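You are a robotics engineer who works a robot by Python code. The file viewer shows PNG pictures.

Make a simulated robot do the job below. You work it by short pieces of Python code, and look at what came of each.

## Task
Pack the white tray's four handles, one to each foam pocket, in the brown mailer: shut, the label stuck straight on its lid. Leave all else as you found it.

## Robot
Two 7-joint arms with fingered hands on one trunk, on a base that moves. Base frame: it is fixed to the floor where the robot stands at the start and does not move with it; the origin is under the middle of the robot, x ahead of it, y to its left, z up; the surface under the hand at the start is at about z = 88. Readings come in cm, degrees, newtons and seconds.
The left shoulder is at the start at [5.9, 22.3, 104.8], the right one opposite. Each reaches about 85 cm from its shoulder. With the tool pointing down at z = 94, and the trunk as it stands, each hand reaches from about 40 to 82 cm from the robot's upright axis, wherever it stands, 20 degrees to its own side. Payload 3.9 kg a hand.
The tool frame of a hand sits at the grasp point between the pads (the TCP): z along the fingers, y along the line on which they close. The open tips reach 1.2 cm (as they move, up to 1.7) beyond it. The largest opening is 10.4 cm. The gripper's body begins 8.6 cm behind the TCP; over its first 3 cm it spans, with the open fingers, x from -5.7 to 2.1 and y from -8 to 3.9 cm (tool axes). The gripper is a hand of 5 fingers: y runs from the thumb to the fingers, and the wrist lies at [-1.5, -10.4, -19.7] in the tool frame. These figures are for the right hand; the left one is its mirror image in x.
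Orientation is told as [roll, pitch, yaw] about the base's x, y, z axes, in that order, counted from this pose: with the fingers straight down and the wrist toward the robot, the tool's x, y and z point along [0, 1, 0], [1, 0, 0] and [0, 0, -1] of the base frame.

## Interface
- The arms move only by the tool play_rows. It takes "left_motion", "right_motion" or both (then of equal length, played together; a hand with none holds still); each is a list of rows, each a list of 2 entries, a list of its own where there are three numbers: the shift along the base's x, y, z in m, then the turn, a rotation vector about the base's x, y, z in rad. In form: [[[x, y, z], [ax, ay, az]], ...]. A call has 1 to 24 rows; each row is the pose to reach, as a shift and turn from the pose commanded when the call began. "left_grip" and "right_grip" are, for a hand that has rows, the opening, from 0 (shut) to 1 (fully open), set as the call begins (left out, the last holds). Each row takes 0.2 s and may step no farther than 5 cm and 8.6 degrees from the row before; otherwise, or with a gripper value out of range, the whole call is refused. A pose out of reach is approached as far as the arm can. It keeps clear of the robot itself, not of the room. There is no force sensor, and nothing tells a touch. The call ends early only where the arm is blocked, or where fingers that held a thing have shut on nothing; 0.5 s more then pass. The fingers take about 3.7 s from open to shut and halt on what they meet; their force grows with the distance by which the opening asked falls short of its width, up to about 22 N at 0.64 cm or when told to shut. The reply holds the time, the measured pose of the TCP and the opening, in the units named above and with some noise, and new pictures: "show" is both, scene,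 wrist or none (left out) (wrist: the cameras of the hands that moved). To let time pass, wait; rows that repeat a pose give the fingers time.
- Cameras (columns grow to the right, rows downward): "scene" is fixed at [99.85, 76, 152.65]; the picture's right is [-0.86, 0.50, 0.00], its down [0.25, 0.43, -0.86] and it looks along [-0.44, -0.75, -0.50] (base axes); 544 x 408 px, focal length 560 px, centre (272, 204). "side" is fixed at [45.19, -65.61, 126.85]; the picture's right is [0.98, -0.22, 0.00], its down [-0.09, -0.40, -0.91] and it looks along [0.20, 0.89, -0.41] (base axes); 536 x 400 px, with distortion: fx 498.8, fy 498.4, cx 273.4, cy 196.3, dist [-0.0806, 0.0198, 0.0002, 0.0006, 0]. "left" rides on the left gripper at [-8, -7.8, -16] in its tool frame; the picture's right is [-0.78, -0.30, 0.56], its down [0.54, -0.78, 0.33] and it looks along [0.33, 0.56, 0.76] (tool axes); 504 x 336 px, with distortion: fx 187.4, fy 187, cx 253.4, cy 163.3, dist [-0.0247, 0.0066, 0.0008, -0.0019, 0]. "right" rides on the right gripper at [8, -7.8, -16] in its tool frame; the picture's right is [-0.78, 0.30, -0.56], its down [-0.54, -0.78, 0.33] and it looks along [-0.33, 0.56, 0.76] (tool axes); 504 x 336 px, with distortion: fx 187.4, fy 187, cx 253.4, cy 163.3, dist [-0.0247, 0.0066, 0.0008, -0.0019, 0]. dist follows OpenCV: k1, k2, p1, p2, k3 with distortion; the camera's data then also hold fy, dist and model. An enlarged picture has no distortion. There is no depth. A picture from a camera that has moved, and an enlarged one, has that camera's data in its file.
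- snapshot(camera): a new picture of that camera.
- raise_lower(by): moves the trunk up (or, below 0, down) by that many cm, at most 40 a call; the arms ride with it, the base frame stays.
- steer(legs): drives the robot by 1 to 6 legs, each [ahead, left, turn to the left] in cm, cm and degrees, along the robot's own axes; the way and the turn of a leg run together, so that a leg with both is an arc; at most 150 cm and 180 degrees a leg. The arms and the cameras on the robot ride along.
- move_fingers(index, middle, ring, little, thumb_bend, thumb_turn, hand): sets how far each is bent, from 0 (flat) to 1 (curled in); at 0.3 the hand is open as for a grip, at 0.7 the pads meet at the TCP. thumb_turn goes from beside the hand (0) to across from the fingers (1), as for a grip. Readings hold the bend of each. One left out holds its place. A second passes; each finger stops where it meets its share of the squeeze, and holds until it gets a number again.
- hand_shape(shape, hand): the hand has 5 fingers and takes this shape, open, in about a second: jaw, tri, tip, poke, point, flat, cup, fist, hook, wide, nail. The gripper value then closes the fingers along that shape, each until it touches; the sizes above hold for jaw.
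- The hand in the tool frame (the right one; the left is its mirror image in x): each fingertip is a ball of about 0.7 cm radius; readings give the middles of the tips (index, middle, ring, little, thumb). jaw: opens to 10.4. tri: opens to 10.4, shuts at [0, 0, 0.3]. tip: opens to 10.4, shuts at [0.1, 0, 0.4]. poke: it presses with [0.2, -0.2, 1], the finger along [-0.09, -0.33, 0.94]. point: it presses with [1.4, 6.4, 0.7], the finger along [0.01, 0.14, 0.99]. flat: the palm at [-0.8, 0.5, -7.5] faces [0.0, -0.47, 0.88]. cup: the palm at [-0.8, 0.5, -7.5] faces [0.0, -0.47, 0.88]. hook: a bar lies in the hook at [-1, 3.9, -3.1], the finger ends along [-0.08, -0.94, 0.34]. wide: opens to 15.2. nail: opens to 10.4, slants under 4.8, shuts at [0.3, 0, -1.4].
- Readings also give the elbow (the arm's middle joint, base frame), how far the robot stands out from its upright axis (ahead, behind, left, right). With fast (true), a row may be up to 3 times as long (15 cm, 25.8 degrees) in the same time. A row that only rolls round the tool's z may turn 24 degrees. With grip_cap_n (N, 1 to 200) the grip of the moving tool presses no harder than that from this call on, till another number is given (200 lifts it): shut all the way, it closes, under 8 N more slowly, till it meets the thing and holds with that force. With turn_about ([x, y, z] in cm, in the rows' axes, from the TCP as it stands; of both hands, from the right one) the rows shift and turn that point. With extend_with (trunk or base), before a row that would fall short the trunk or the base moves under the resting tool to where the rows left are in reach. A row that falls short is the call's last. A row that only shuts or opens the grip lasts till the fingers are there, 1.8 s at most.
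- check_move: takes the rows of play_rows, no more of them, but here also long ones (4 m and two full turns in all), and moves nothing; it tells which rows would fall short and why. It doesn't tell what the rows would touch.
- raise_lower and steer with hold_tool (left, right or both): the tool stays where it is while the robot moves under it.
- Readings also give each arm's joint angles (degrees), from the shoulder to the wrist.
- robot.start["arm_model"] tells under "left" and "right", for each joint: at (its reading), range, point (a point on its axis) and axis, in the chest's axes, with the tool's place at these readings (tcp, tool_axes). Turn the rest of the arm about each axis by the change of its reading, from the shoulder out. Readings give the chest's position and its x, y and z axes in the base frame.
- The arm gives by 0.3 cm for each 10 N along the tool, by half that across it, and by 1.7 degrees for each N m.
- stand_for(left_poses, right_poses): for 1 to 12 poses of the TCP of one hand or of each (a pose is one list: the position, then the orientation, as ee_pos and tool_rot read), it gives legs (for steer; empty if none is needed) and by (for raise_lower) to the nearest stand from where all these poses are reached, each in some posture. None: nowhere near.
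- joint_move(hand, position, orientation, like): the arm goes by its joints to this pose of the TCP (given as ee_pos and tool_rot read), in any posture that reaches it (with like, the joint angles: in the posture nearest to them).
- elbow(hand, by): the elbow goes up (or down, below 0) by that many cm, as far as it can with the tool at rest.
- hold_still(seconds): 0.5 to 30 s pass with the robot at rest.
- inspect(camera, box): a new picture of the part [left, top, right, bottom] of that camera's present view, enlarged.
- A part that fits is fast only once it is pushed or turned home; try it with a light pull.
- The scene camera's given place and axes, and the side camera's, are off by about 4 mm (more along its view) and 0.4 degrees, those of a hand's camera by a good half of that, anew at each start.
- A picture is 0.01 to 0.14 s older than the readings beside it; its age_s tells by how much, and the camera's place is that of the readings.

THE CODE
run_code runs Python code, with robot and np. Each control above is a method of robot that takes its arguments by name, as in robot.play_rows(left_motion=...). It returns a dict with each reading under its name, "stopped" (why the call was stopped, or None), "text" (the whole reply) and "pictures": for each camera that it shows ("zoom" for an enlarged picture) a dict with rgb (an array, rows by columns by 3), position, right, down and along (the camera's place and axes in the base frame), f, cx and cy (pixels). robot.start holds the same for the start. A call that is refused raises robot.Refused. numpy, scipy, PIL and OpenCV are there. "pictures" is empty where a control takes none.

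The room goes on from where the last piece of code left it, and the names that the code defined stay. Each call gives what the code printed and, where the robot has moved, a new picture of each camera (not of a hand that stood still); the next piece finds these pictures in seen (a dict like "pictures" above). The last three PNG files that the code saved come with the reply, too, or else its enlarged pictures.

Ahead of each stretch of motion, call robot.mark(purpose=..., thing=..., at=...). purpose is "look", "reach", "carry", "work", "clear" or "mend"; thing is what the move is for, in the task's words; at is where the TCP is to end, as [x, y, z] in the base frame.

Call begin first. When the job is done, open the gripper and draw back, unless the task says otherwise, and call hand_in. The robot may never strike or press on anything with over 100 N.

Request:
begin()

```text
The code runs in /workdir/runs/start0.
time_s: 0.0
left_ee_pos: [52.17, 20.51, 101.4]
left_tool_rot: [-0.1, 0.1, 0.1]
left_opening: 10.39
left_shape: jaw
left_bend: [0.3, 0.3, 0.3, 0.3, 0.3, 0.97]
left_fingertips: [[-0.59, 5.86, 0.33], [1.03, 5.89, 0.42], [2.79, 6.01, 0.03], [4.31, 5.69, -1.87], [0.01, -5.95, 0.24]]
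left_joint angles: [87.1, 38.6, -39.2, 110.4, 57.8, -113.3, 47.9]
left_elbow: [31.95, 41.52, 100.25]
right_ee_pos: [57.1, -24.3, 105.77]
right_tool_rot: [0.0, 0.1, -0.1]
right_opening: 10.37
right_shape: jaw
right_bend: [0.3, 0.3, 0.3, 0.3, 0.3, 0.97]
right_fingertips: [[0.67, 5.84, 0.37], [-1.11, 5.9, 0.4], [-2.81, 5.88, 0.05], [-4.32, 5.71, -1.89], [0.04, -5.84, 0.2]]
right_joint angles: [102.5, 43.6, -53.7, 94.5, -113.7, 101.8, -139.5]
right_elbow: [30.77, -43.41, 107.19]
trunk travel left (down, up): [-17.2, 21.9]
robot x, y, heading: [0.0, -0.15, -0.1]
stands out: [64.7, 42.4, 49.6, 51.8]
chest position: [2.21, -0.04, 105.45]
chest axes: [[0.9849, 0.0, -0.173], [0.0, 1.0, 0.0002], [0.173, -0.0002, 0.9849]]
at 0 s; pictures: scene, right, left, side
```

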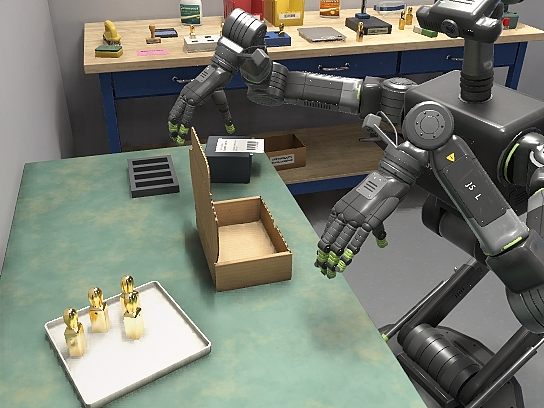

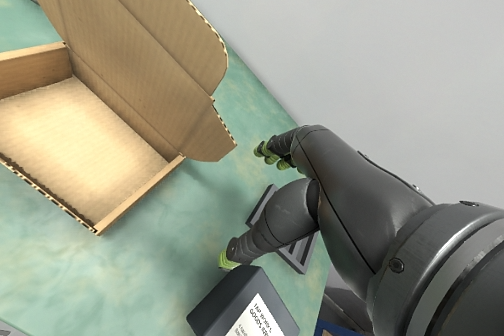

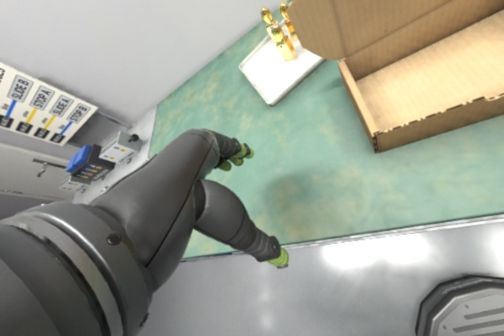

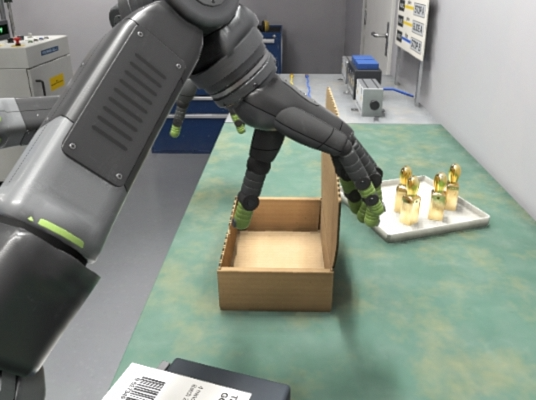

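```python
from PIL import Image
import cv2, json
print(robot.start.keys())
for k,v in robot.start['pictures'].items():
    print(k,{a:(b if a!='rgb' else b.shape) for a,b in v.items()})
Z={}
def zoom(cam,box,name=None):
    r=robot.inspect(camera=cam,box=box)
    p=r['pictures']['zoom']
    if name:
        Z[name]=p
        Image.fromarray(p['rgb']).save(name+'.png')
    return p
p=zoom('scene',[170,110,310,300],'a')
print({a:(b if a!='rgb' else b.shape) for a,b in p.items()})
zoom('scene',[110,120,280,220],'b')
zoom('scene',[35,260,220,408],'c')
```

```text
dict_keys(['stopped', 'text', 'time_s', 'left_ee_pos', 'left_tool_rot', 'left_opening', 'left_shape', 'left_bend', 'left_fingertips', 'left_joint angles', 'left_elbow', 'right_ee_pos', 'right_tool_rot', 'right_opening', 'right_shape', 'right_bend', 'right_fingertips', 'right_joint angles', 'right_elbow', 'trunk travel left (down, up)', 'robot x, y, heading', 'stands out', 'chest position', 'chest axes', 'pictures', 'arm_model'])
scene {'position': array([ 99.85,  76.  , 152.65]), 'right': array([-0.8636,  0.5041,  0.    ]), 'down': array([ 0.2532,  0.4339, -0.8647]), 'along': array([-0.4359, -0.7468, -0.5024]), 'f': 560.5, 'cx': 272.0, 'cy': 204.0, 'age_s': 0.082, 'rgb': (408, 544, 3)}
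right {'position': array([ 49.26, -16.18, 121.84]), 'right': array([ 0.2974, -0.7754,  0.557 ]), 'down': array([-0.7772, -0.5354, -0.3305]), 'along': array([ 0.5545, -0.3347, -0.7619]), 'f': 187.4, 'cx': 253.4, 'cy': 163.3, 'fy': 187.0, 'dist': array([-0.0247,  0.0066,  0.0008, -0.0019,  0.    ]), 'model': 'radial', 'age_s': 0.088, 'rgb': (336, 504, 3)}
left {'position': array([ 44.36,  12.58, 117.39]), 'right': array([-0.2957, -0.7768, -0.556 ]), 'down': array([-0.779 ,  0.533 , -0.3303]), 'along': array([ 0.553 ,  0.3355, -0.7627]), 'f': 187.4, 'cx': 253.4, 'cy': 163.3, 'fy': 187.0, 'dist': array([-0.0247,  0.0066,  0.0008, -0.0019,  0.    ]), 'model': 'radial', 'age_s': 0.084, 'rgb': (336, 504, 3)}
side {'position': array([ 45.19, -65.61, 126.85]), 'right': array([ 0.9765, -0.2153,  0.    ]), 'down': array([-0.0885, -0.4013, -0.9117]), 'along': array([ 0.1963,  0.8903, -0.4109]), 'f': 498.8, 'cx': 273.4, 'cy': 196.3, 'fy': 498.4, 'dist': array([-0.0806,  0.0198,  0.0002,  0.0006,  0.    ]), 'model': 'radial', 'age_s': 0.09, 'rgb': (400, 536, 3)}
{'position': array([ 99.85,  76.  , 152.65]), 'right': array([-0.8636,  0.5041,  0.    ]), 'down': array([ 0.2532,  0.4339, -0.8647]), 'along': array([-0.4359, -0.7468, -0.5024]), 'f': 1203.6, 'cx': 340.7, 'cy': 201.9, 'age_s': 0.082, 'rgb': (408, 544, 3)}
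at 0 s; pictures: a.png, b.png, c.png
```

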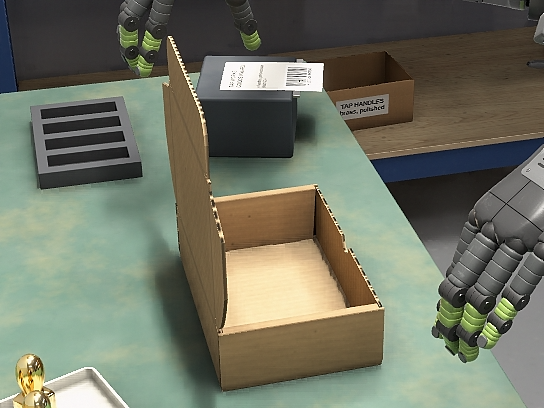

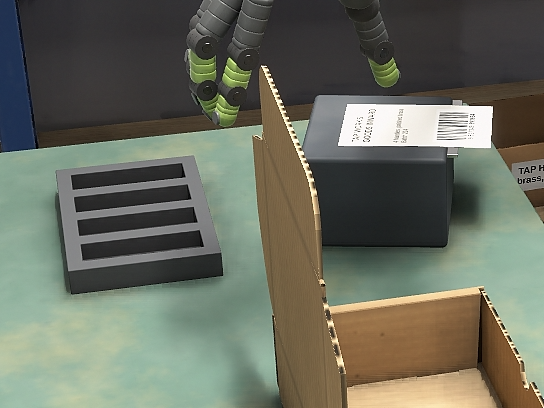

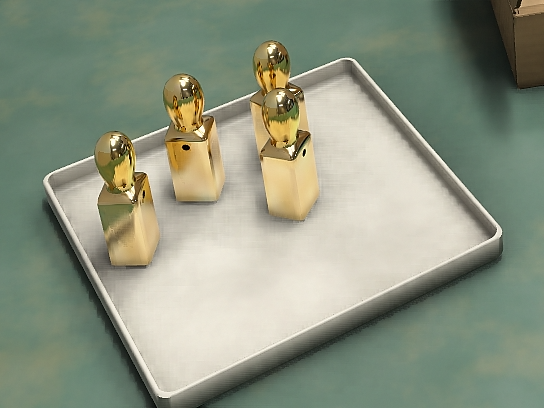

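```python
zoom('side',[200,80,380,320],'a')
zoom('right',[0,0,260,240],'b')
zoom('left',[230,0,504,170],'c')
```

```text
at 0 s; pictures: a.png, b.png, c.png
```

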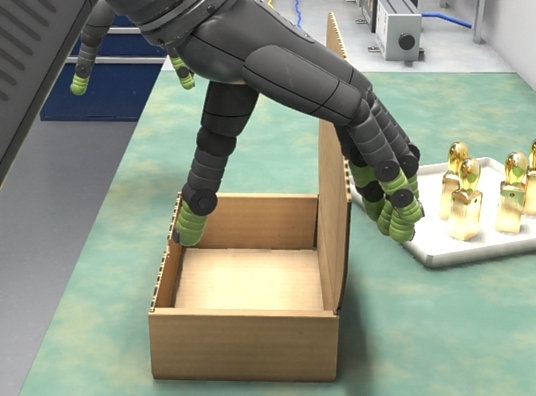

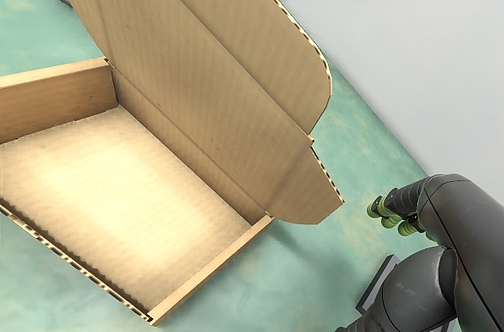

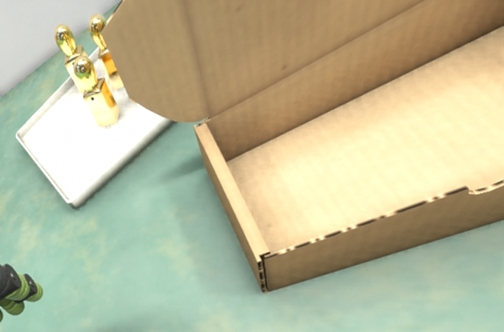

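```python
zoom('scene',[160,120,260,210],'a')
zoom('scene',[180,190,300,295],'b')
zoom('scene',[195,125,285,190],'c')
```

```text
at 0 s; pictures: a.png, b.png, c.png
```

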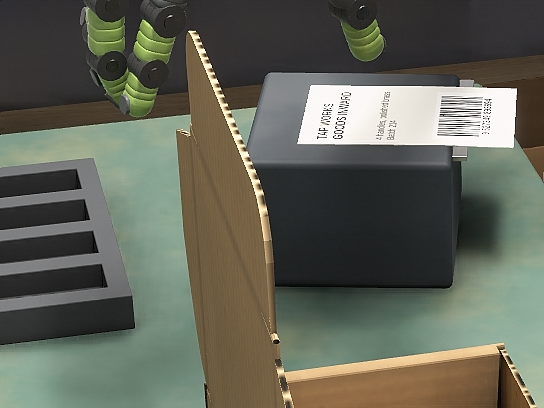

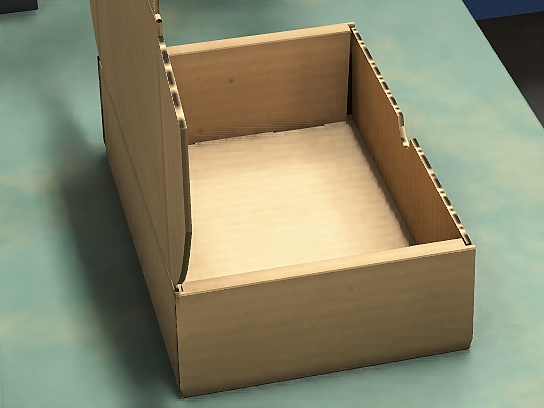

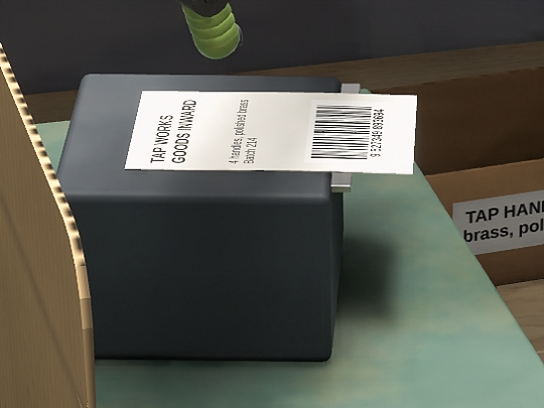

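```python
def ray(p,u,v):
    fx=p['f']; fy=p.get('fy',fx)
    if 'dist' in p and p['dist'] is not None and np.any(p['dist']):
        K=np.array([[fx,0,p['cx']],[0,fy,p['cy']],[0,0,1.]])
        x,y=cv2.undistortPoints(np.array([[[u,v]]],float),K,np.array(p['dist'],float))[0,0]
    else:
        x=(u-p['cx'])/fx; y=(v-p['cy'])/fy
    d=x*np.array(p['right'])+y*np.array(p['down'])+np.array(p['along'])
    return np.array(p['position'],float),d/np.linalg.norm(d)
def onz(p,u,v,z):
    o,d=ray(p,u,v); return o+d*(z-o[2])/d[2]
def onplane(p,u,v,pt,n):
    o,d=ray(p,u,v); n=np.array(n,float); return o+d*np.dot(np.array(pt)-o,n)/np.dot(d,n)
def tri(*obs):
    A=np.zeros((3,3));b=np.zeros(3);R=[]
    for p,u,v in obs:
        o,d=ray(p,u,v);M=np.eye(3)-np.outer(d,d);A+=M;b+=M@o;R.append((o,M))
    X=np.linalg.solve(A,b)
    return X.round(2),[round(float(np.linalg.norm(M@(X-o))),2) for o,M in R]
def proj(p,X):
    X=np.atleast_2d(np.array(X,float))-p['position']
    c=np.stack([X@p['right'],X@p['down'],X@p['along']],1)
    fx=p['f']; fy=p.get('fy',fx)
    K=np.array([[fx,0,p['cx']],[0,fy,p['cy']],[0,0,1.]])
    dist=np.array(p['dist'],float) if p.get('dist') is not None else np.zeros(5)
    return cv2.projectPoints(c,np.zeros(3),np.zeros(3),K,dist)[0][:,0,:]
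def show(p,name,s=2,pts=None,lines=None,grid=True):
    im=cv2.resize(p['rgb'],None,fx=s,fy=s,interpolation=cv2.INTER_CUBIC).copy()
    h,w=p['rgb'].shape[:2]
    if grid:
        for x in range(0,w,50):
            cv2.line(im,(x*s,0),(x*s,8),(255,255,0),1); cv2.putText(im,str(x),(x*s+2,20),0,0.4,(255,255,0),1)
            for y in range(50,h,50): cv2.drawMarker(im,(x*s,y*s),(255,0,255),cv2.MARKER_CROSS,5,1)
        for y in range(50,h,50):
            cv2.putText(im,str(y),(2,y*s-3),0,0.4,(255,255,0),1)
    if pts is not None:
        for q in proj(p,pts): cv2.circle(im,(int(round(q[0]*s)),int(round(q[1]*s))),3,(255,0,0),1)
    if lines is not None:
        for L in lines:
            L=np.array(L,float)
            P=np.concatenate([np.linspace(L[i],L[i+1],12) for i in range(len(L)-1)])
            if np.any((P-p['position'])@p['along']<1): continue
            q=proj(p,P)*s
            cv2.polylines(im,[np.round(q*16).astype(np.int32)],False,(255,0,0),1,cv2.LINE_AA,4)
    Image.fromarray(im).save(name+'.png')
def zz(cam,box,name,**k):
    p=robot.inspect(camera=cam,box=box)['pictures']['zoom']; Z[name]=p; show(p,name,**k); return p
S0=robot.start['pictures']
zz('scene',[180,190,310,295],'s_box')
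zz('side',[205,185,365,320],'d_box')
zz('right',[0,20,250,245],'r_box')
```

```text
at 0 s; pictures: s_box.png, d_box.png, r_box.png
```

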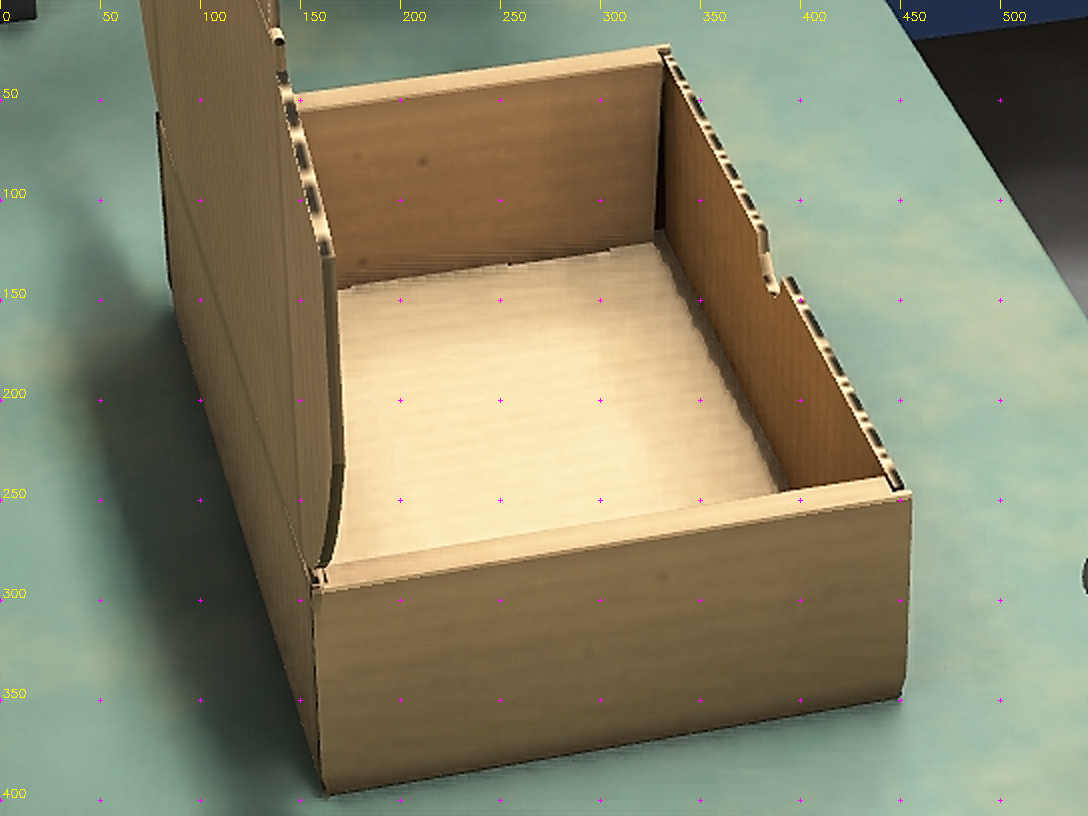

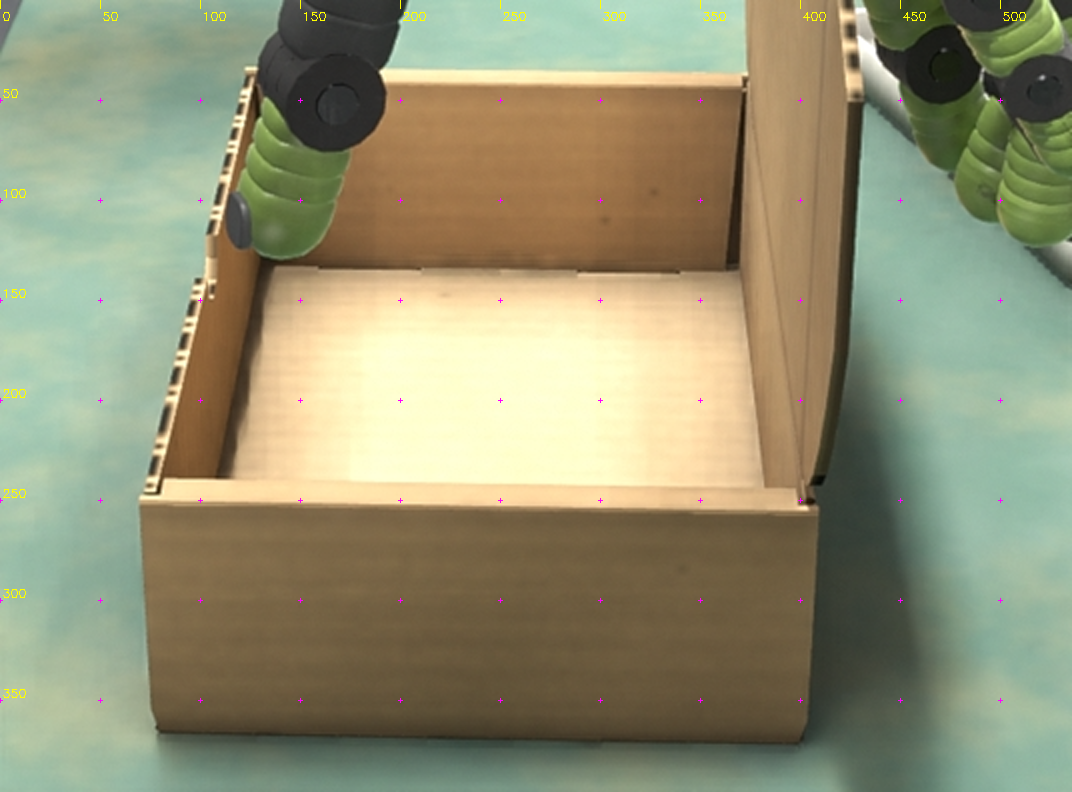

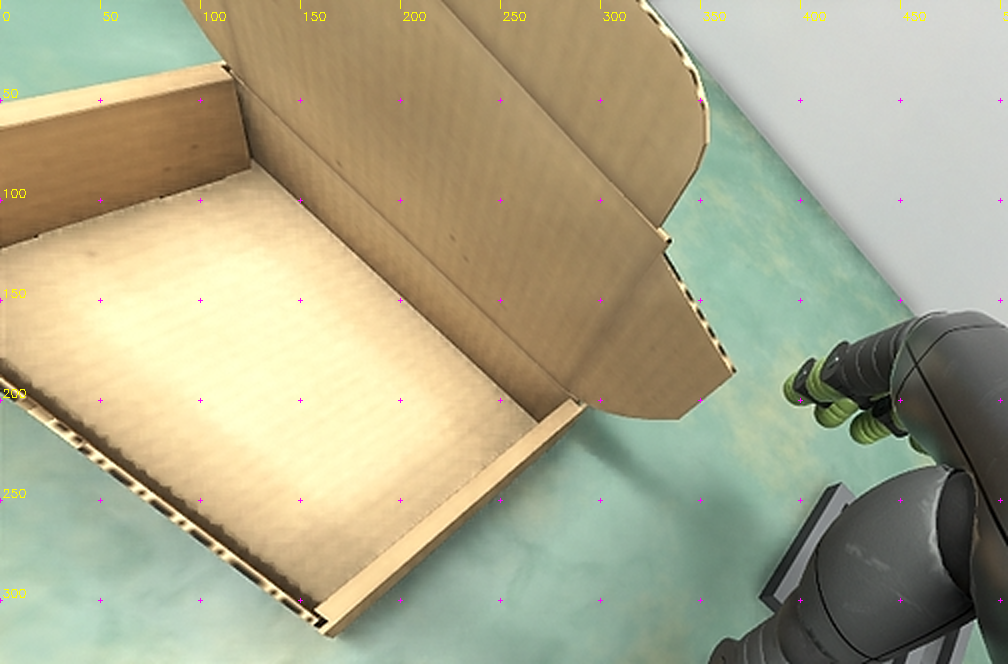

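```python
def o(n,X,Y,s=2): return (Z[n],X/s,Y/s)
print('RF top',tri(o('s_box',668,44),o('d_box',140,498),o('r_box',330,637)))
print('RB top',tri(o('s_box',158,113),o('d_box',818,510),o('r_box',587,404)))
print('LF top',tri(o('s_box',912,492),o('d_box',247,67)))
print('LB top',tri(o('s_box',318,590),o('d_box',750,74),o('r_box',222,61)))
for z in (87.5,88,88.5):
  print(z,onz(*o('s_box',902,697),z),onz(*o('s_box',326,797),z),onz(*o('d_box',157,731),z),onz(*o('d_box',803,742),z))
zz('scene',[115,145,195,205],'s_foam')
zz('scene',[50,265,160,365],'s_h')
zz('side',[385,155,475,230],'d_h')
```

```text
RF top (array([ 49.48, -14.43,  94.37]), [0.3, 0.22, 0.39])
RB top (array([ 63.12, -17.65,  94.35]), [0.46, 0.32, 0.45])
LF top (array([54.88,  6.27, 94.22]), [0.02, 0.02])
LB top (array([68.31,  3.53, 94.36]), [0.49, 0.4, 0.58])
87.5 [54.48977589  5.39025473 87.5       ] [68.13465034  1.80312032 87.5       ] [ 49.72301149 -13.47792902  87.5       ] [ 63.39832317 -16.88831431  87.5       ]
88 [54.83789734  5.93215608 88.        ] [68.37805287  2.37255147 88.        ] [ 49.66541287 -14.14034415  88.        ] [ 63.16695948 -17.50739545  88.        ]
88.5 [55.18601878  6.47405742 88.5       ] [68.6214554   2.94198263 88.5       ] [ 49.60781424 -14.80275929  88.5       ] [ 62.93559578 -18.12647659  88.5       ]
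at 0 s; pictures: s_foam.png, s_h.png, d_h.png
```

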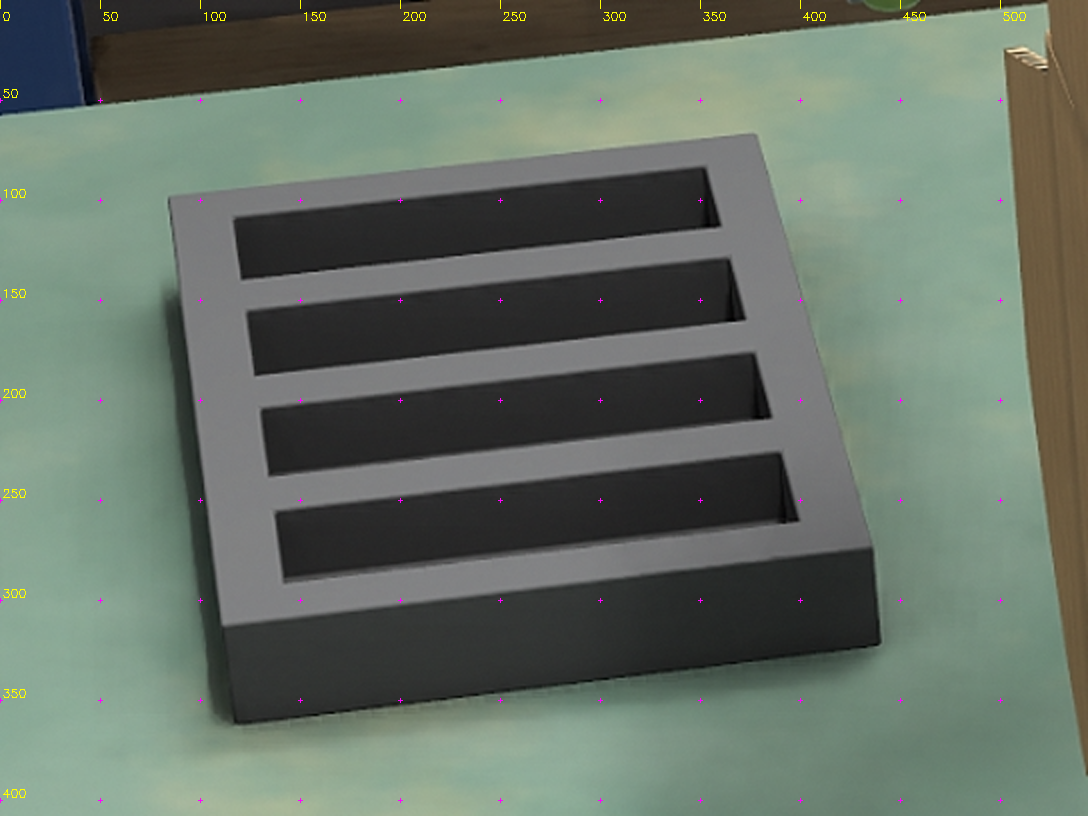

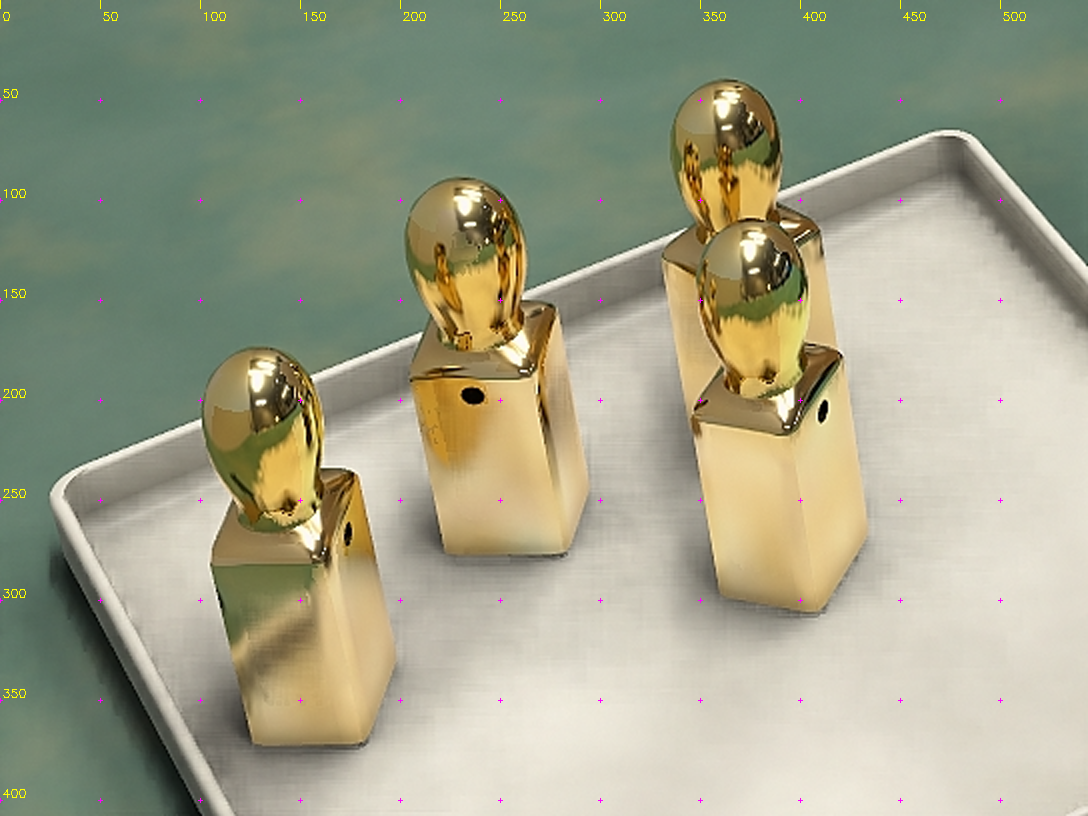

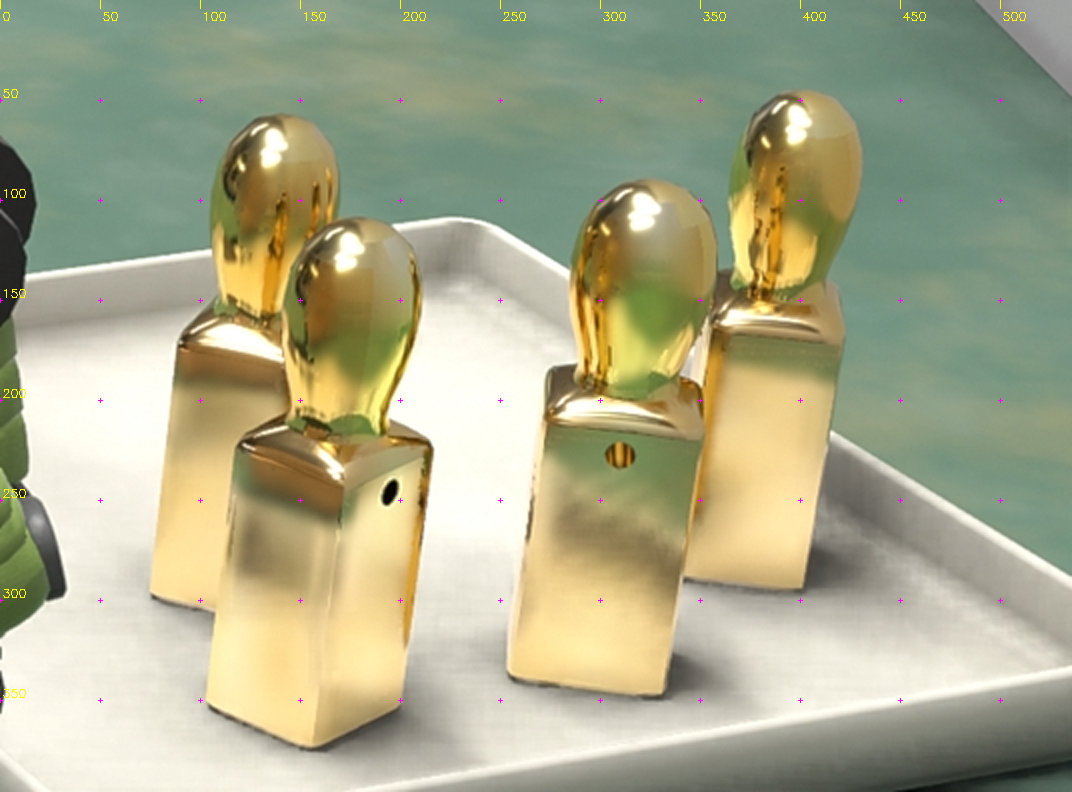

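```python
np.set_printoptions(precision=2,suppress=True,linewidth=150)
# foam
for P in [(236,724),(881,645)]: print('foam bottom',onz(*o('s_foam',*P),88.15))
for z in (90.8,91.0,91.2):
    C=np.array([onz(*o('s_foam',*P),z) for P in [(222,626),(873,547),(756,133),(168,197)]])
    print(z,C,np.linalg.norm(C-np.roll(C,-1,0),axis=1))
z=91.0
for Q in [[(275,511),(781,452),(800,520),(283,582)],[(260,408),(754,352),(772,417),(268,476)],[(246,311),(730,257),(747,320),(254,376)],[(233,217),(707,166),(722,226),(241,279)]]:
    C=np.array([onz(*o('s_foam',*P),z) for P in Q]); print(C.mean(0),np.linalg.norm(C-np.roll(C,-1,0),axis=1),np.degrees(np.arctan2(*(C[0]-C[1])[1::-1])))
# handle tops
print('tops')
print('A',tri(o('s_h',263,408),o('d_h',797,155)))
print('B',tri(o('s_h',465,238),o('d_h',645,252)))
print('C',tri(o('s_h',726,136),o('d_h',355,285)))
print('D',tri(o('s_h',752,274),o('d_h',276,178)))
zt=88.5
for n,Q in dict(A=[(252,744),(366,743),(397,665)],B=[(445,553),(566,553),(590,480)],D=[(720,595),(818,613),(868,535)]).items():
    C=np.array([onz(*o('s_h',*P),zt) for P in Q]); print(n,'scene',C[:,:2].ravel(),(C[0]+C[2])/2,np.linalg.norm(np.diff(C,axis=0),axis=1),[np.degrees(np.arctan2(d[1],d[0])) for d in np.diff(C,axis=0)])
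for n,Q in dict(A=[(688,580),(803,590)],B=[(508,680),(665,696)],C=[(207,706),(314,750),(401,708)],D=[(151,596),(215,610)]).items():
    C=np.array([onz(*o('d_h',*P),zt) for P in Q]); print(n,'side',C[:,:2].ravel(),np.linalg.norm(np.diff(C,axis=0),axis=1),[np.degrees(np.arctan2(d[1],d[0])) for d in np.diff(C,axis=0)])
zz('scene',[195,125,285,190],'s_lab')
zz('side',[90,300,300,400],'d_lab')
zz('right',[170,170,350,336],'r_lab')
```

```text
foam bottom [ 70.66 -38.6   88.15]
foam bottom [ 60.04 -35.64  88.15]
90.8 [[ 71.   -37.26  90.8 ]
 [ 60.48 -34.37  90.8 ]
 [ 56.07 -51.06  90.8 ]
 [ 66.6  -53.96  90.8 ]] [10.91 17.27 10.93 17.27]
91.0 [[ 71.09 -36.9   91.  ]
 [ 60.6  -34.01  91.  ]
 [ 56.21 -50.65  91.  ]
 [ 66.71 -53.54  91.  ]] [10.88 17.21 10.89 17.21]
91.2 [[ 71.19 -36.53  91.2 ]
 [ 60.73 -33.65  91.2 ]
 [ 56.35 -50.24  91.2 ]
 [ 66.82 -53.12  91.2 ]] [10.84 17.15 10.86 17.16]
[ 65.17 -37.99  91.  ] [8.66 2.63 8.71 2.65] -15.579678365149817
[ 64.15 -41.88  91.  ] [8.67 2.64 8.7  2.67] -15.617508032912493
[ 63.13 -45.73  91.  ] [8.7  2.68 8.72 2.68] -15.486416635719042
[ 62.09 -49.63  91.  ] [8.72 2.67 8.71 2.69] -15.660996335059947
tops
A (array([93.29,  5.49, 96.04]), [0.29, 0.29])
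B (array([88.77,  2.35, 95.95]), [0.28, 0.28])
C (array([83.48,  1.85, 96.04]), [0.23, 0.23])
D (array([84.35,  6.25, 96.05]), [0.26, 0.26])
A scene [95.09  5.39 93.21  6.46 92.17  4.69] [93.63  5.04 88.5 ] [2.16 2.06] [np.float64(150.41146052232227), np.float64(-120.36163938932222)]
B scene [90.54  2.04 88.45  3.26 87.42  1.4 ] [88.98  1.72 88.5 ] [2.42 2.13] [np.float64(149.72706522910795), np.float64(-118.95228533311439)]
D scene [86.16  5.98 84.65  7.44 83.06  5.81] [84.61  5.89 88.5 ] [2.1  2.27] [np.float64(135.96843095961054), np.float64(-134.3488995638302)]
A side [91.95  5.11 93.64  4.34] [1.86] [np.float64(-24.44178897369799)]
B side [87.13  2.35 89.33  1.28] [2.45] [np.float64(-25.921623458458107)]
C side [81.94  2.55 82.93  0.77 84.96  1.81] [2.03 2.28] [np.float64(-60.97155186139417), np.float64(27.00920497779614)]
D side [82.8   6.49 83.62  5.77] [1.09] [np.float64(-41.68068721354064)]
at 0 s; pictures: s_lab.png, d_lab.png, r_lab.png
```

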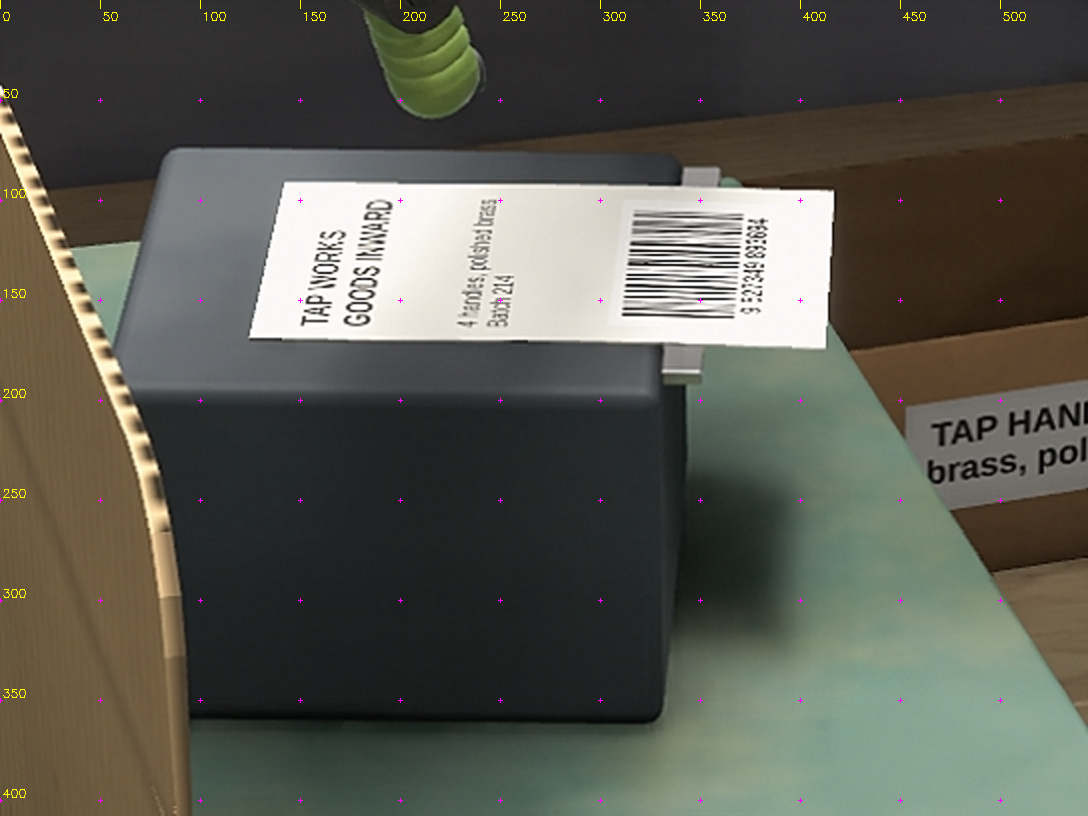

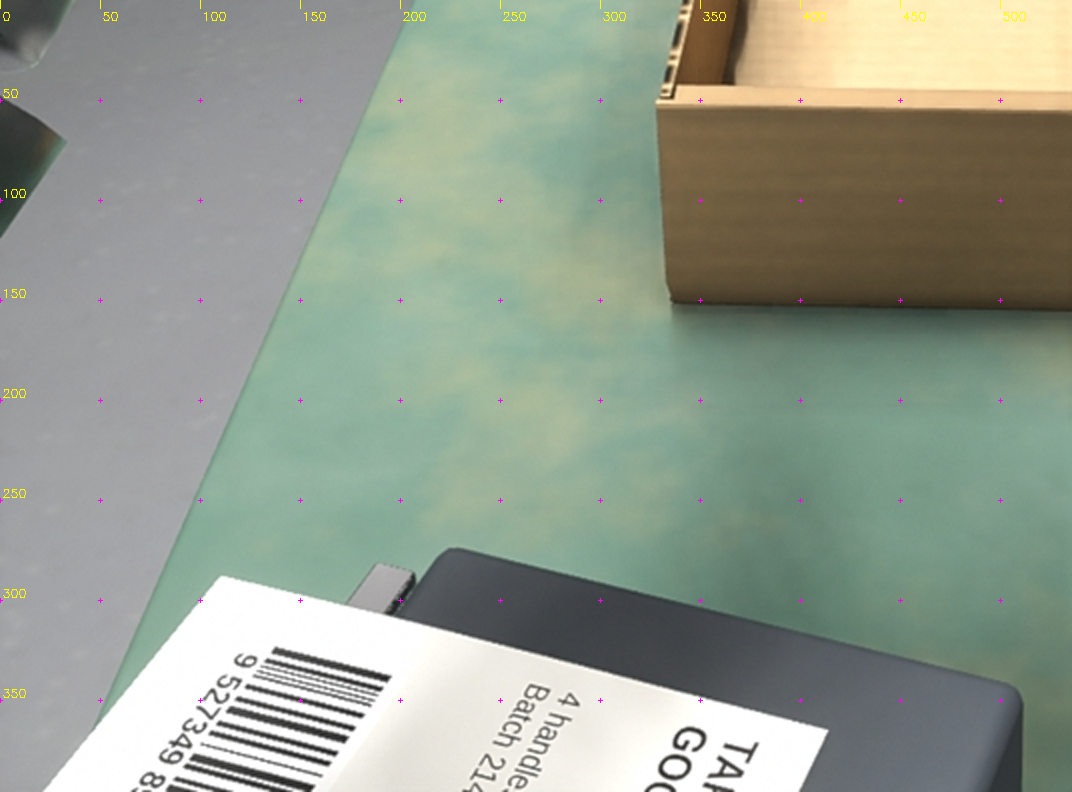

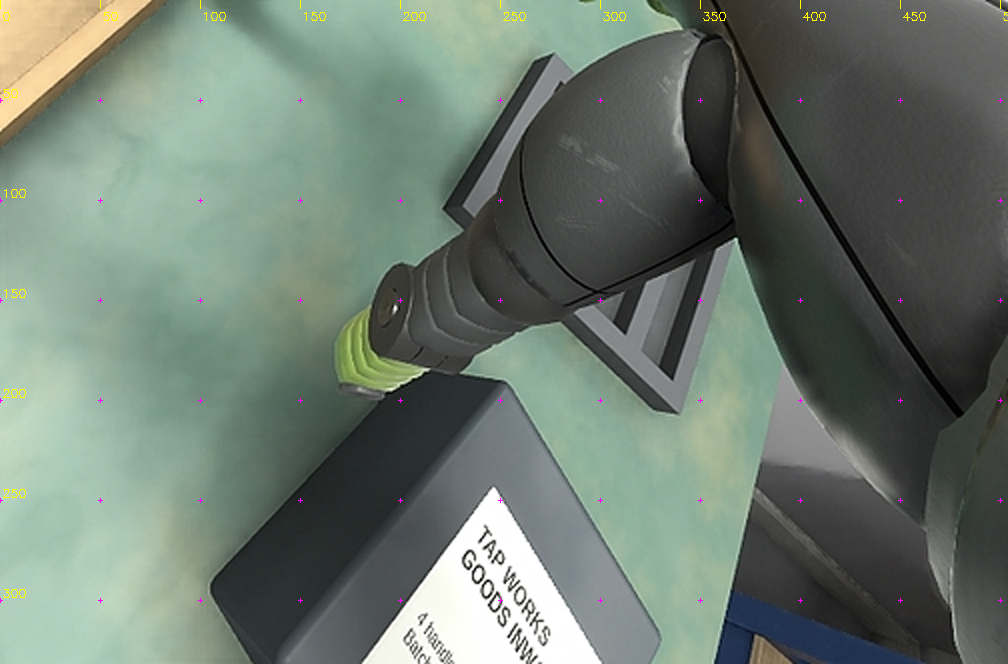

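```python
print('label back-left',tri(o('s_lab',249,338),o('d_lab',828,731),o('r_lab',494,487)))
print('label front-left',tri(o('s_lab',826,348),o('d_lab',221,575)))
for z in (96.2,96.5):
    C=np.array([onz(*o('s_lab',*P),z) for P in [(249,338),(826,348),(834,190),(284,182)]]);print(C,np.linalg.norm(C-np.roll(C,-1,0),axis=1),[np.degrees(np.arctan2(d[1],d[0])) for d in np.diff(C,axis=0)])
print('bar',tri(o('s_lab',702,374),o('d_lab',378,563)),tri(o('s_lab',662,374),o('d_lab',414,570)))
print('foam',tri(o('s_foam',222,626),o('r_lab',555,53)),tri(o('s_foam',873,547),o('r_lab',462,206)),tri(o('s_foam',756,133),o('r_lab',679,414)),tri(o('s_foam',881,645),o('r_lab',443,209)))
print(json.dumps(robot.start['arm_model'],default=lambda a:np.array(a).tolist()))
zz('right',[60,0,260,180],'r_lid')
zz('scene',[160,115,260,270],'s_lid')
zz('left',[230,0,504,170],'l_lid')
```

```text
label back-left (array([ 49.86, -36.  ,  95.88]), [0.38, 0.13, 0.4])
label front-left (array([ 40.18, -30.49,  95.93]), [0.08, 0.08])
[[ 49.97 -36.17  96.2 ]
 [ 40.36 -30.02  96.2 ]
 [ 36.41 -36.66  96.2 ]
 [ 46.05 -42.77  96.2 ]] [11.41  7.73 11.42  7.67] [np.float64(147.38179559257162), np.float64(-120.73087634560078), np.float64(-32.34024956562093)]
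[[ 50.24 -35.58  96.5 ]
 [ 40.67 -29.46  96.5 ]
 [ 36.75 -36.06  96.5 ]
 [ 46.34 -42.14  96.5 ]] [11.35  7.69 11.36  7.63] [np.float64(147.3817955925717), np.float64(-120.73087634560083), np.float64(-32.34024956562102)]
bar (array([ 42.83, -30.75,  95.89]), [0.08, 0.08]) (array([ 43.48, -31.11,  95.92]), [0.03, 0.03])
foam (array([ 70.88, -36.72,  90.71]), [0.4, 0.4]) (array([ 60.31, -33.9 ,  90.74]), [0.39, 0.39]) (array([ 56.06, -50.26,  90.83]), [0.4, 0.4]) (array([ 60.34, -33.94,  88.84]), [0.36, 0.36])
{"left": {"at": [87.08, 38.55, -39.15, 110.41, 57.75, -113.34, 47.86], "range": [[-66.0, 170.0], [-23.0, 147.0], [-147.0, 147.0], [2.0, 144.0], [-164.0, 164.0], [-115.0, 115.0], [-172.0, 172.0]], "point": [[3.74, 15.37, 0.03], [3.74, 22.32, 0.03], [11.42, 28.45, -0.35], [30.19, 41.75, 0.29], [33.22, 35.99, 7.73], [35.92, 22.01, 22.56], [39.94, 22.01, 18.81]], "axis": [[0.0, -1.0, 0.0002], [0.0485, 0.0002, 0.9988], [-0.7811, -0.6232, 0.038], [0.4521, -0.6066, -0.654], [-0.1311, 0.68, -0.7214], [-0.505, -0.672, -0.5417], [-0.7314, -0.0001, 0.682]], "slides": [false, false, false, false, false, false, false], "tcp": [49.63, 20.51, 4.95], "tool_axes": [[-0.001, 1.0, -0.0009], [0.9848, 0.0011, 0.1737], [0.1737, -0.0007, -0.9848]]}, "right": {"at": [102.48, 43.63, -53.72, 94.46, -113.74, 101.85, -139.54], "range": [[-66.0, 170.0], [-23.0, 147.0], [-147.0, 147.0], [2.0, 144.0], [-164.0, 164.0], [-115.0, 115.0], [-172.0, 172.0]], "point": [[3.74, -15.34, 0.03], [3.74, -22.29, 0.03], [10.68, -29.07, 1.59], [27.7, -43.73, 6.61], [32.63, -38.86, 13.66], [39.99, -25.8, 27.73], [44.01, -25.8, 23.98]], "axis": [[0.0, -1.0, 0.0002], [0.2184, -0.0002, -0.9759], [0.7063, -0.69, 0.1582], [-0.5745, -0.4281, 0.6976], [0.3575, 0.6354, 0.6844], [-0.4426, 0.7606, -0.4749], [0.7315, -0.0001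, -0.6819]], "slides": [false, false, false, false, false, false, false], "tcp": [53.7, -24.3, 10.12], "tool_axes": [[-0.0002, 1.0, -0.0004], [0.9848, 0.0002, 0.1738], [0.1738, -0.0003, -0.9848]]}}
at 0 s; pictures: r_lid.png, s_lid.png, l_lid.png
```

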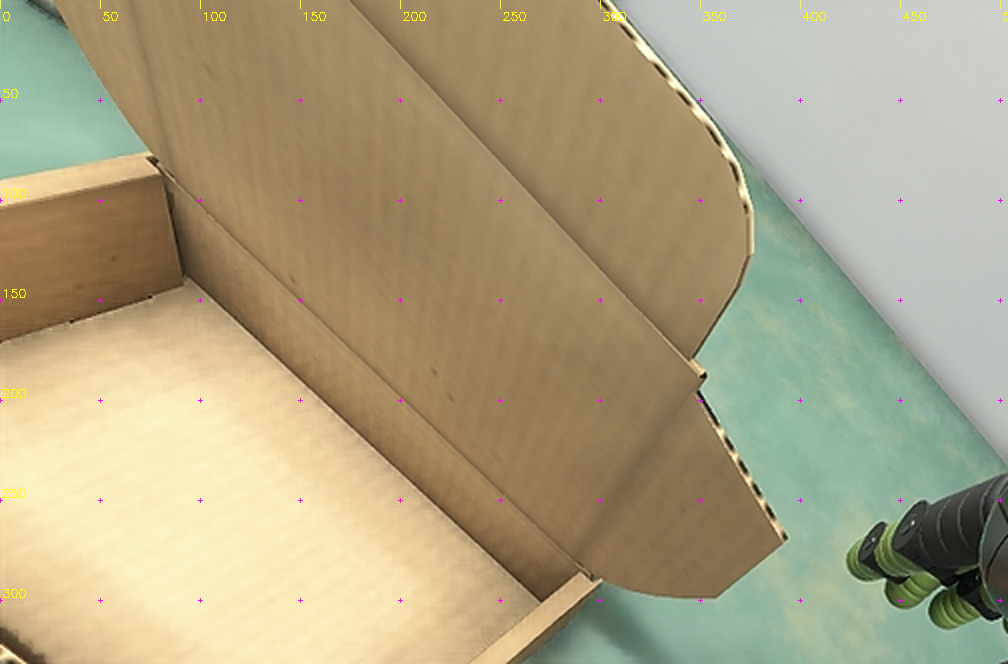

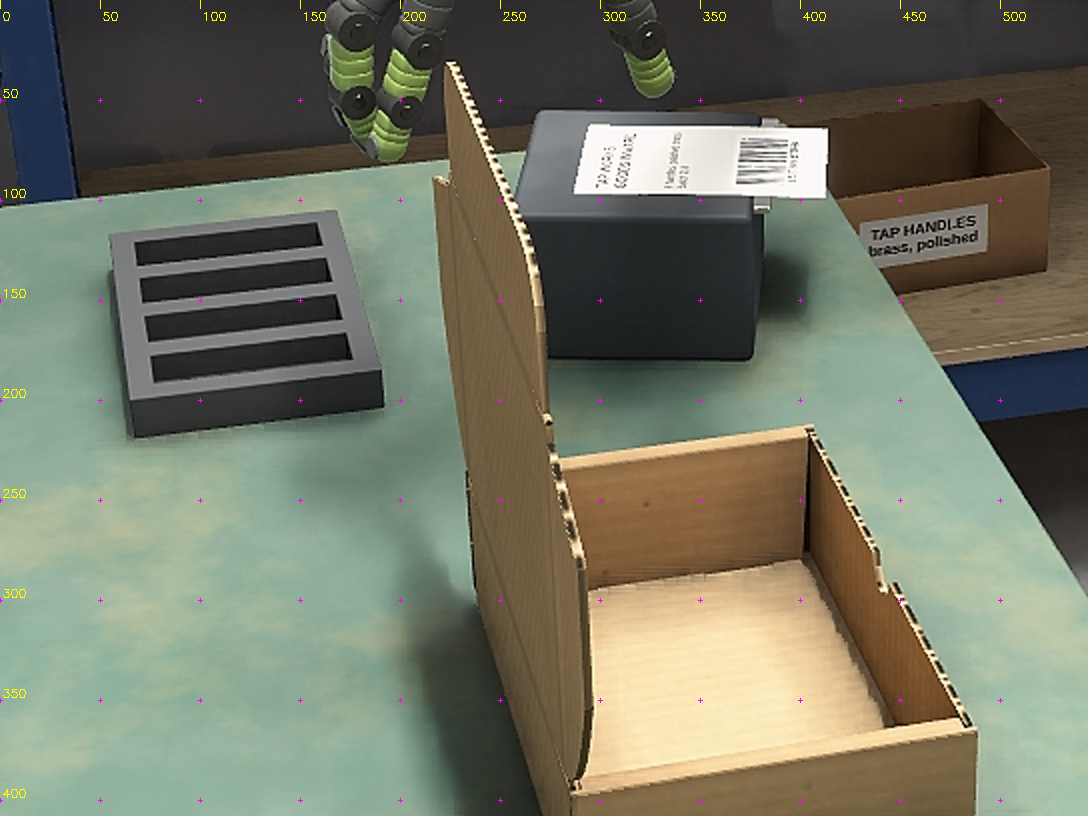

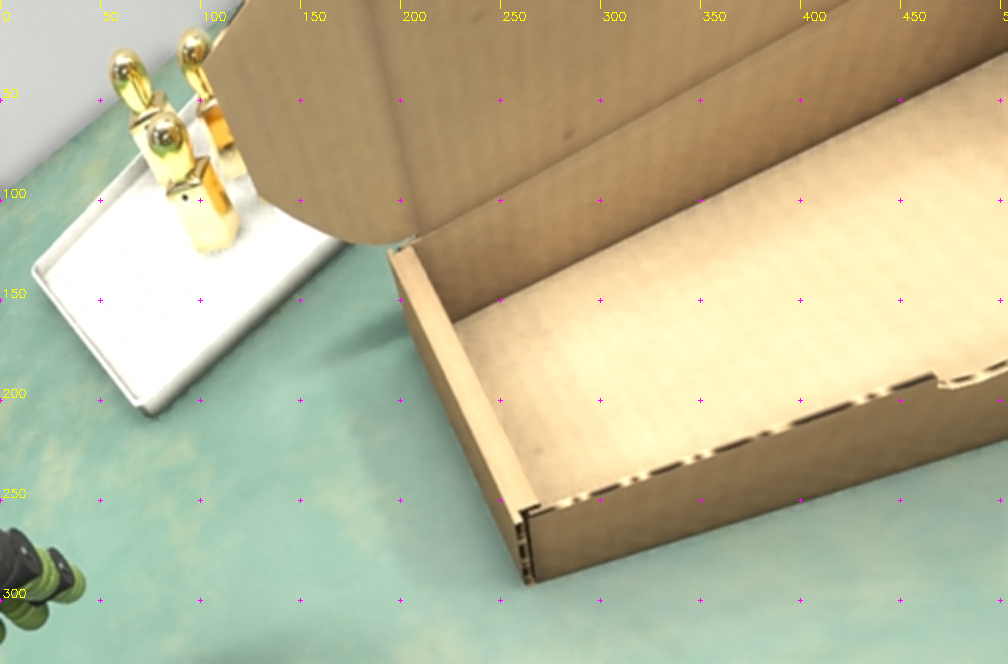

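```python
from scipy.spatial.transform import Rotation as Ro, Slerp
from scipy.optimize import least_squares
sc=S0['scene']
for P in [(430,408),(380,335),(290,193),(23,163),(100,154),(0,275)]: print(onz(sc,*P,88))
for P in [(112,385),(226,123),(440,124),(536,222)]: print('side',onz(S0['side'],*P,88))
R0=np.array([[0,1,0],[1,0,0],[0,0,-1.]])  # columns = tool axes
def rpy2R(r): return Ro.from_euler('xyz',r,degrees=True).as_matrix()@R0
def R2rpy(R): return Ro.from_matrix(R@R0.T).as_euler('xyz',degrees=True)
def dirv(a): return np.array([np.cos(np.radians(a)),np.sin(np.radians(a)),0])
UP=np.array([0,0,1.])
def pickR(psi,al):
    c=dirv(psi); n=dirv(psi-90); a=np.radians(al)
    z=np.sin(a)*n-np.cos(a)*UP
    return np.stack([np.cross(c,z),c,z],1)
for nm,P,psi in [('A',[93.3,5.5,92],-29),('B',[88.8,2.3,92],-29),('C',[83.5,1.8,92],28),('C',[83.5,1.8,92],-62),('D',[84.3,6.2,92],-44),('D',[84.3,6.2,92],46)]:
    pose=list(P)+list(R2rpy(pickR(psi,50)))
    r=robot.stand_for(left_poses=[[float(x) for x in pose]])
    print(nm,np.array(pose),r['text'] if isinstance(r,dict) else r)
zz('scene',[330,150,544,408],'a')
zz('left',[250,180,504,336],'b')
zz('scene',[330,0,544,260],'c')
```

```text
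[53.39 40.65 88.  ]
[50.01 25.69 88.  ]
[ 37.44 -22.44  88.  ]
[ 89.43 -71.58  88.  ]
[ 70.44 -66.93  88.  ]
[101.46 -22.94  88.  ]
side [ 37.02 -24.55  88.  ]
side [61.53 70.7  88.  ]
side [120.67  57.21  88.  ]
side [105.87  -1.82  88.  ]
A [ 93.3   5.5  92.  -50.    0.  -29. ] legs: [[22.5, 37.5, 0.0], [0.0, 0.0, -60.0]]
by: 0.0
B [ 88.8   2.3  92.  -50.    0.  -29. ] legs: [[15.0, 7.5, 0.0], [0.0, 0.0, -60.0]]
by: 0.0
C [ 83.5   1.8  92.  -50.    0.   28. ] legs: [[7.5, 0.0, 0.0]]
by: -10.0
C [ 83.5   1.8  92.  -50.    0.  -62. ] legs: [[22.5, 37.5, 0.0], [0.0, 0.0, -60.0]]
by: -10.0
D [ 84.3   6.2  92.  -50.    0.  -44. ] legs: [[15.0, 15.0, 0.0], [0.0, 0.0, -60.0]]
by: 0.0
D [ 84.3   6.2  92.  -50.   -0.   46. ] legs: [[7.5, 0.0, 0.0]]
by: -10.0
at 0 s; pictures: scene, side, a.png, b.png, c.png
```

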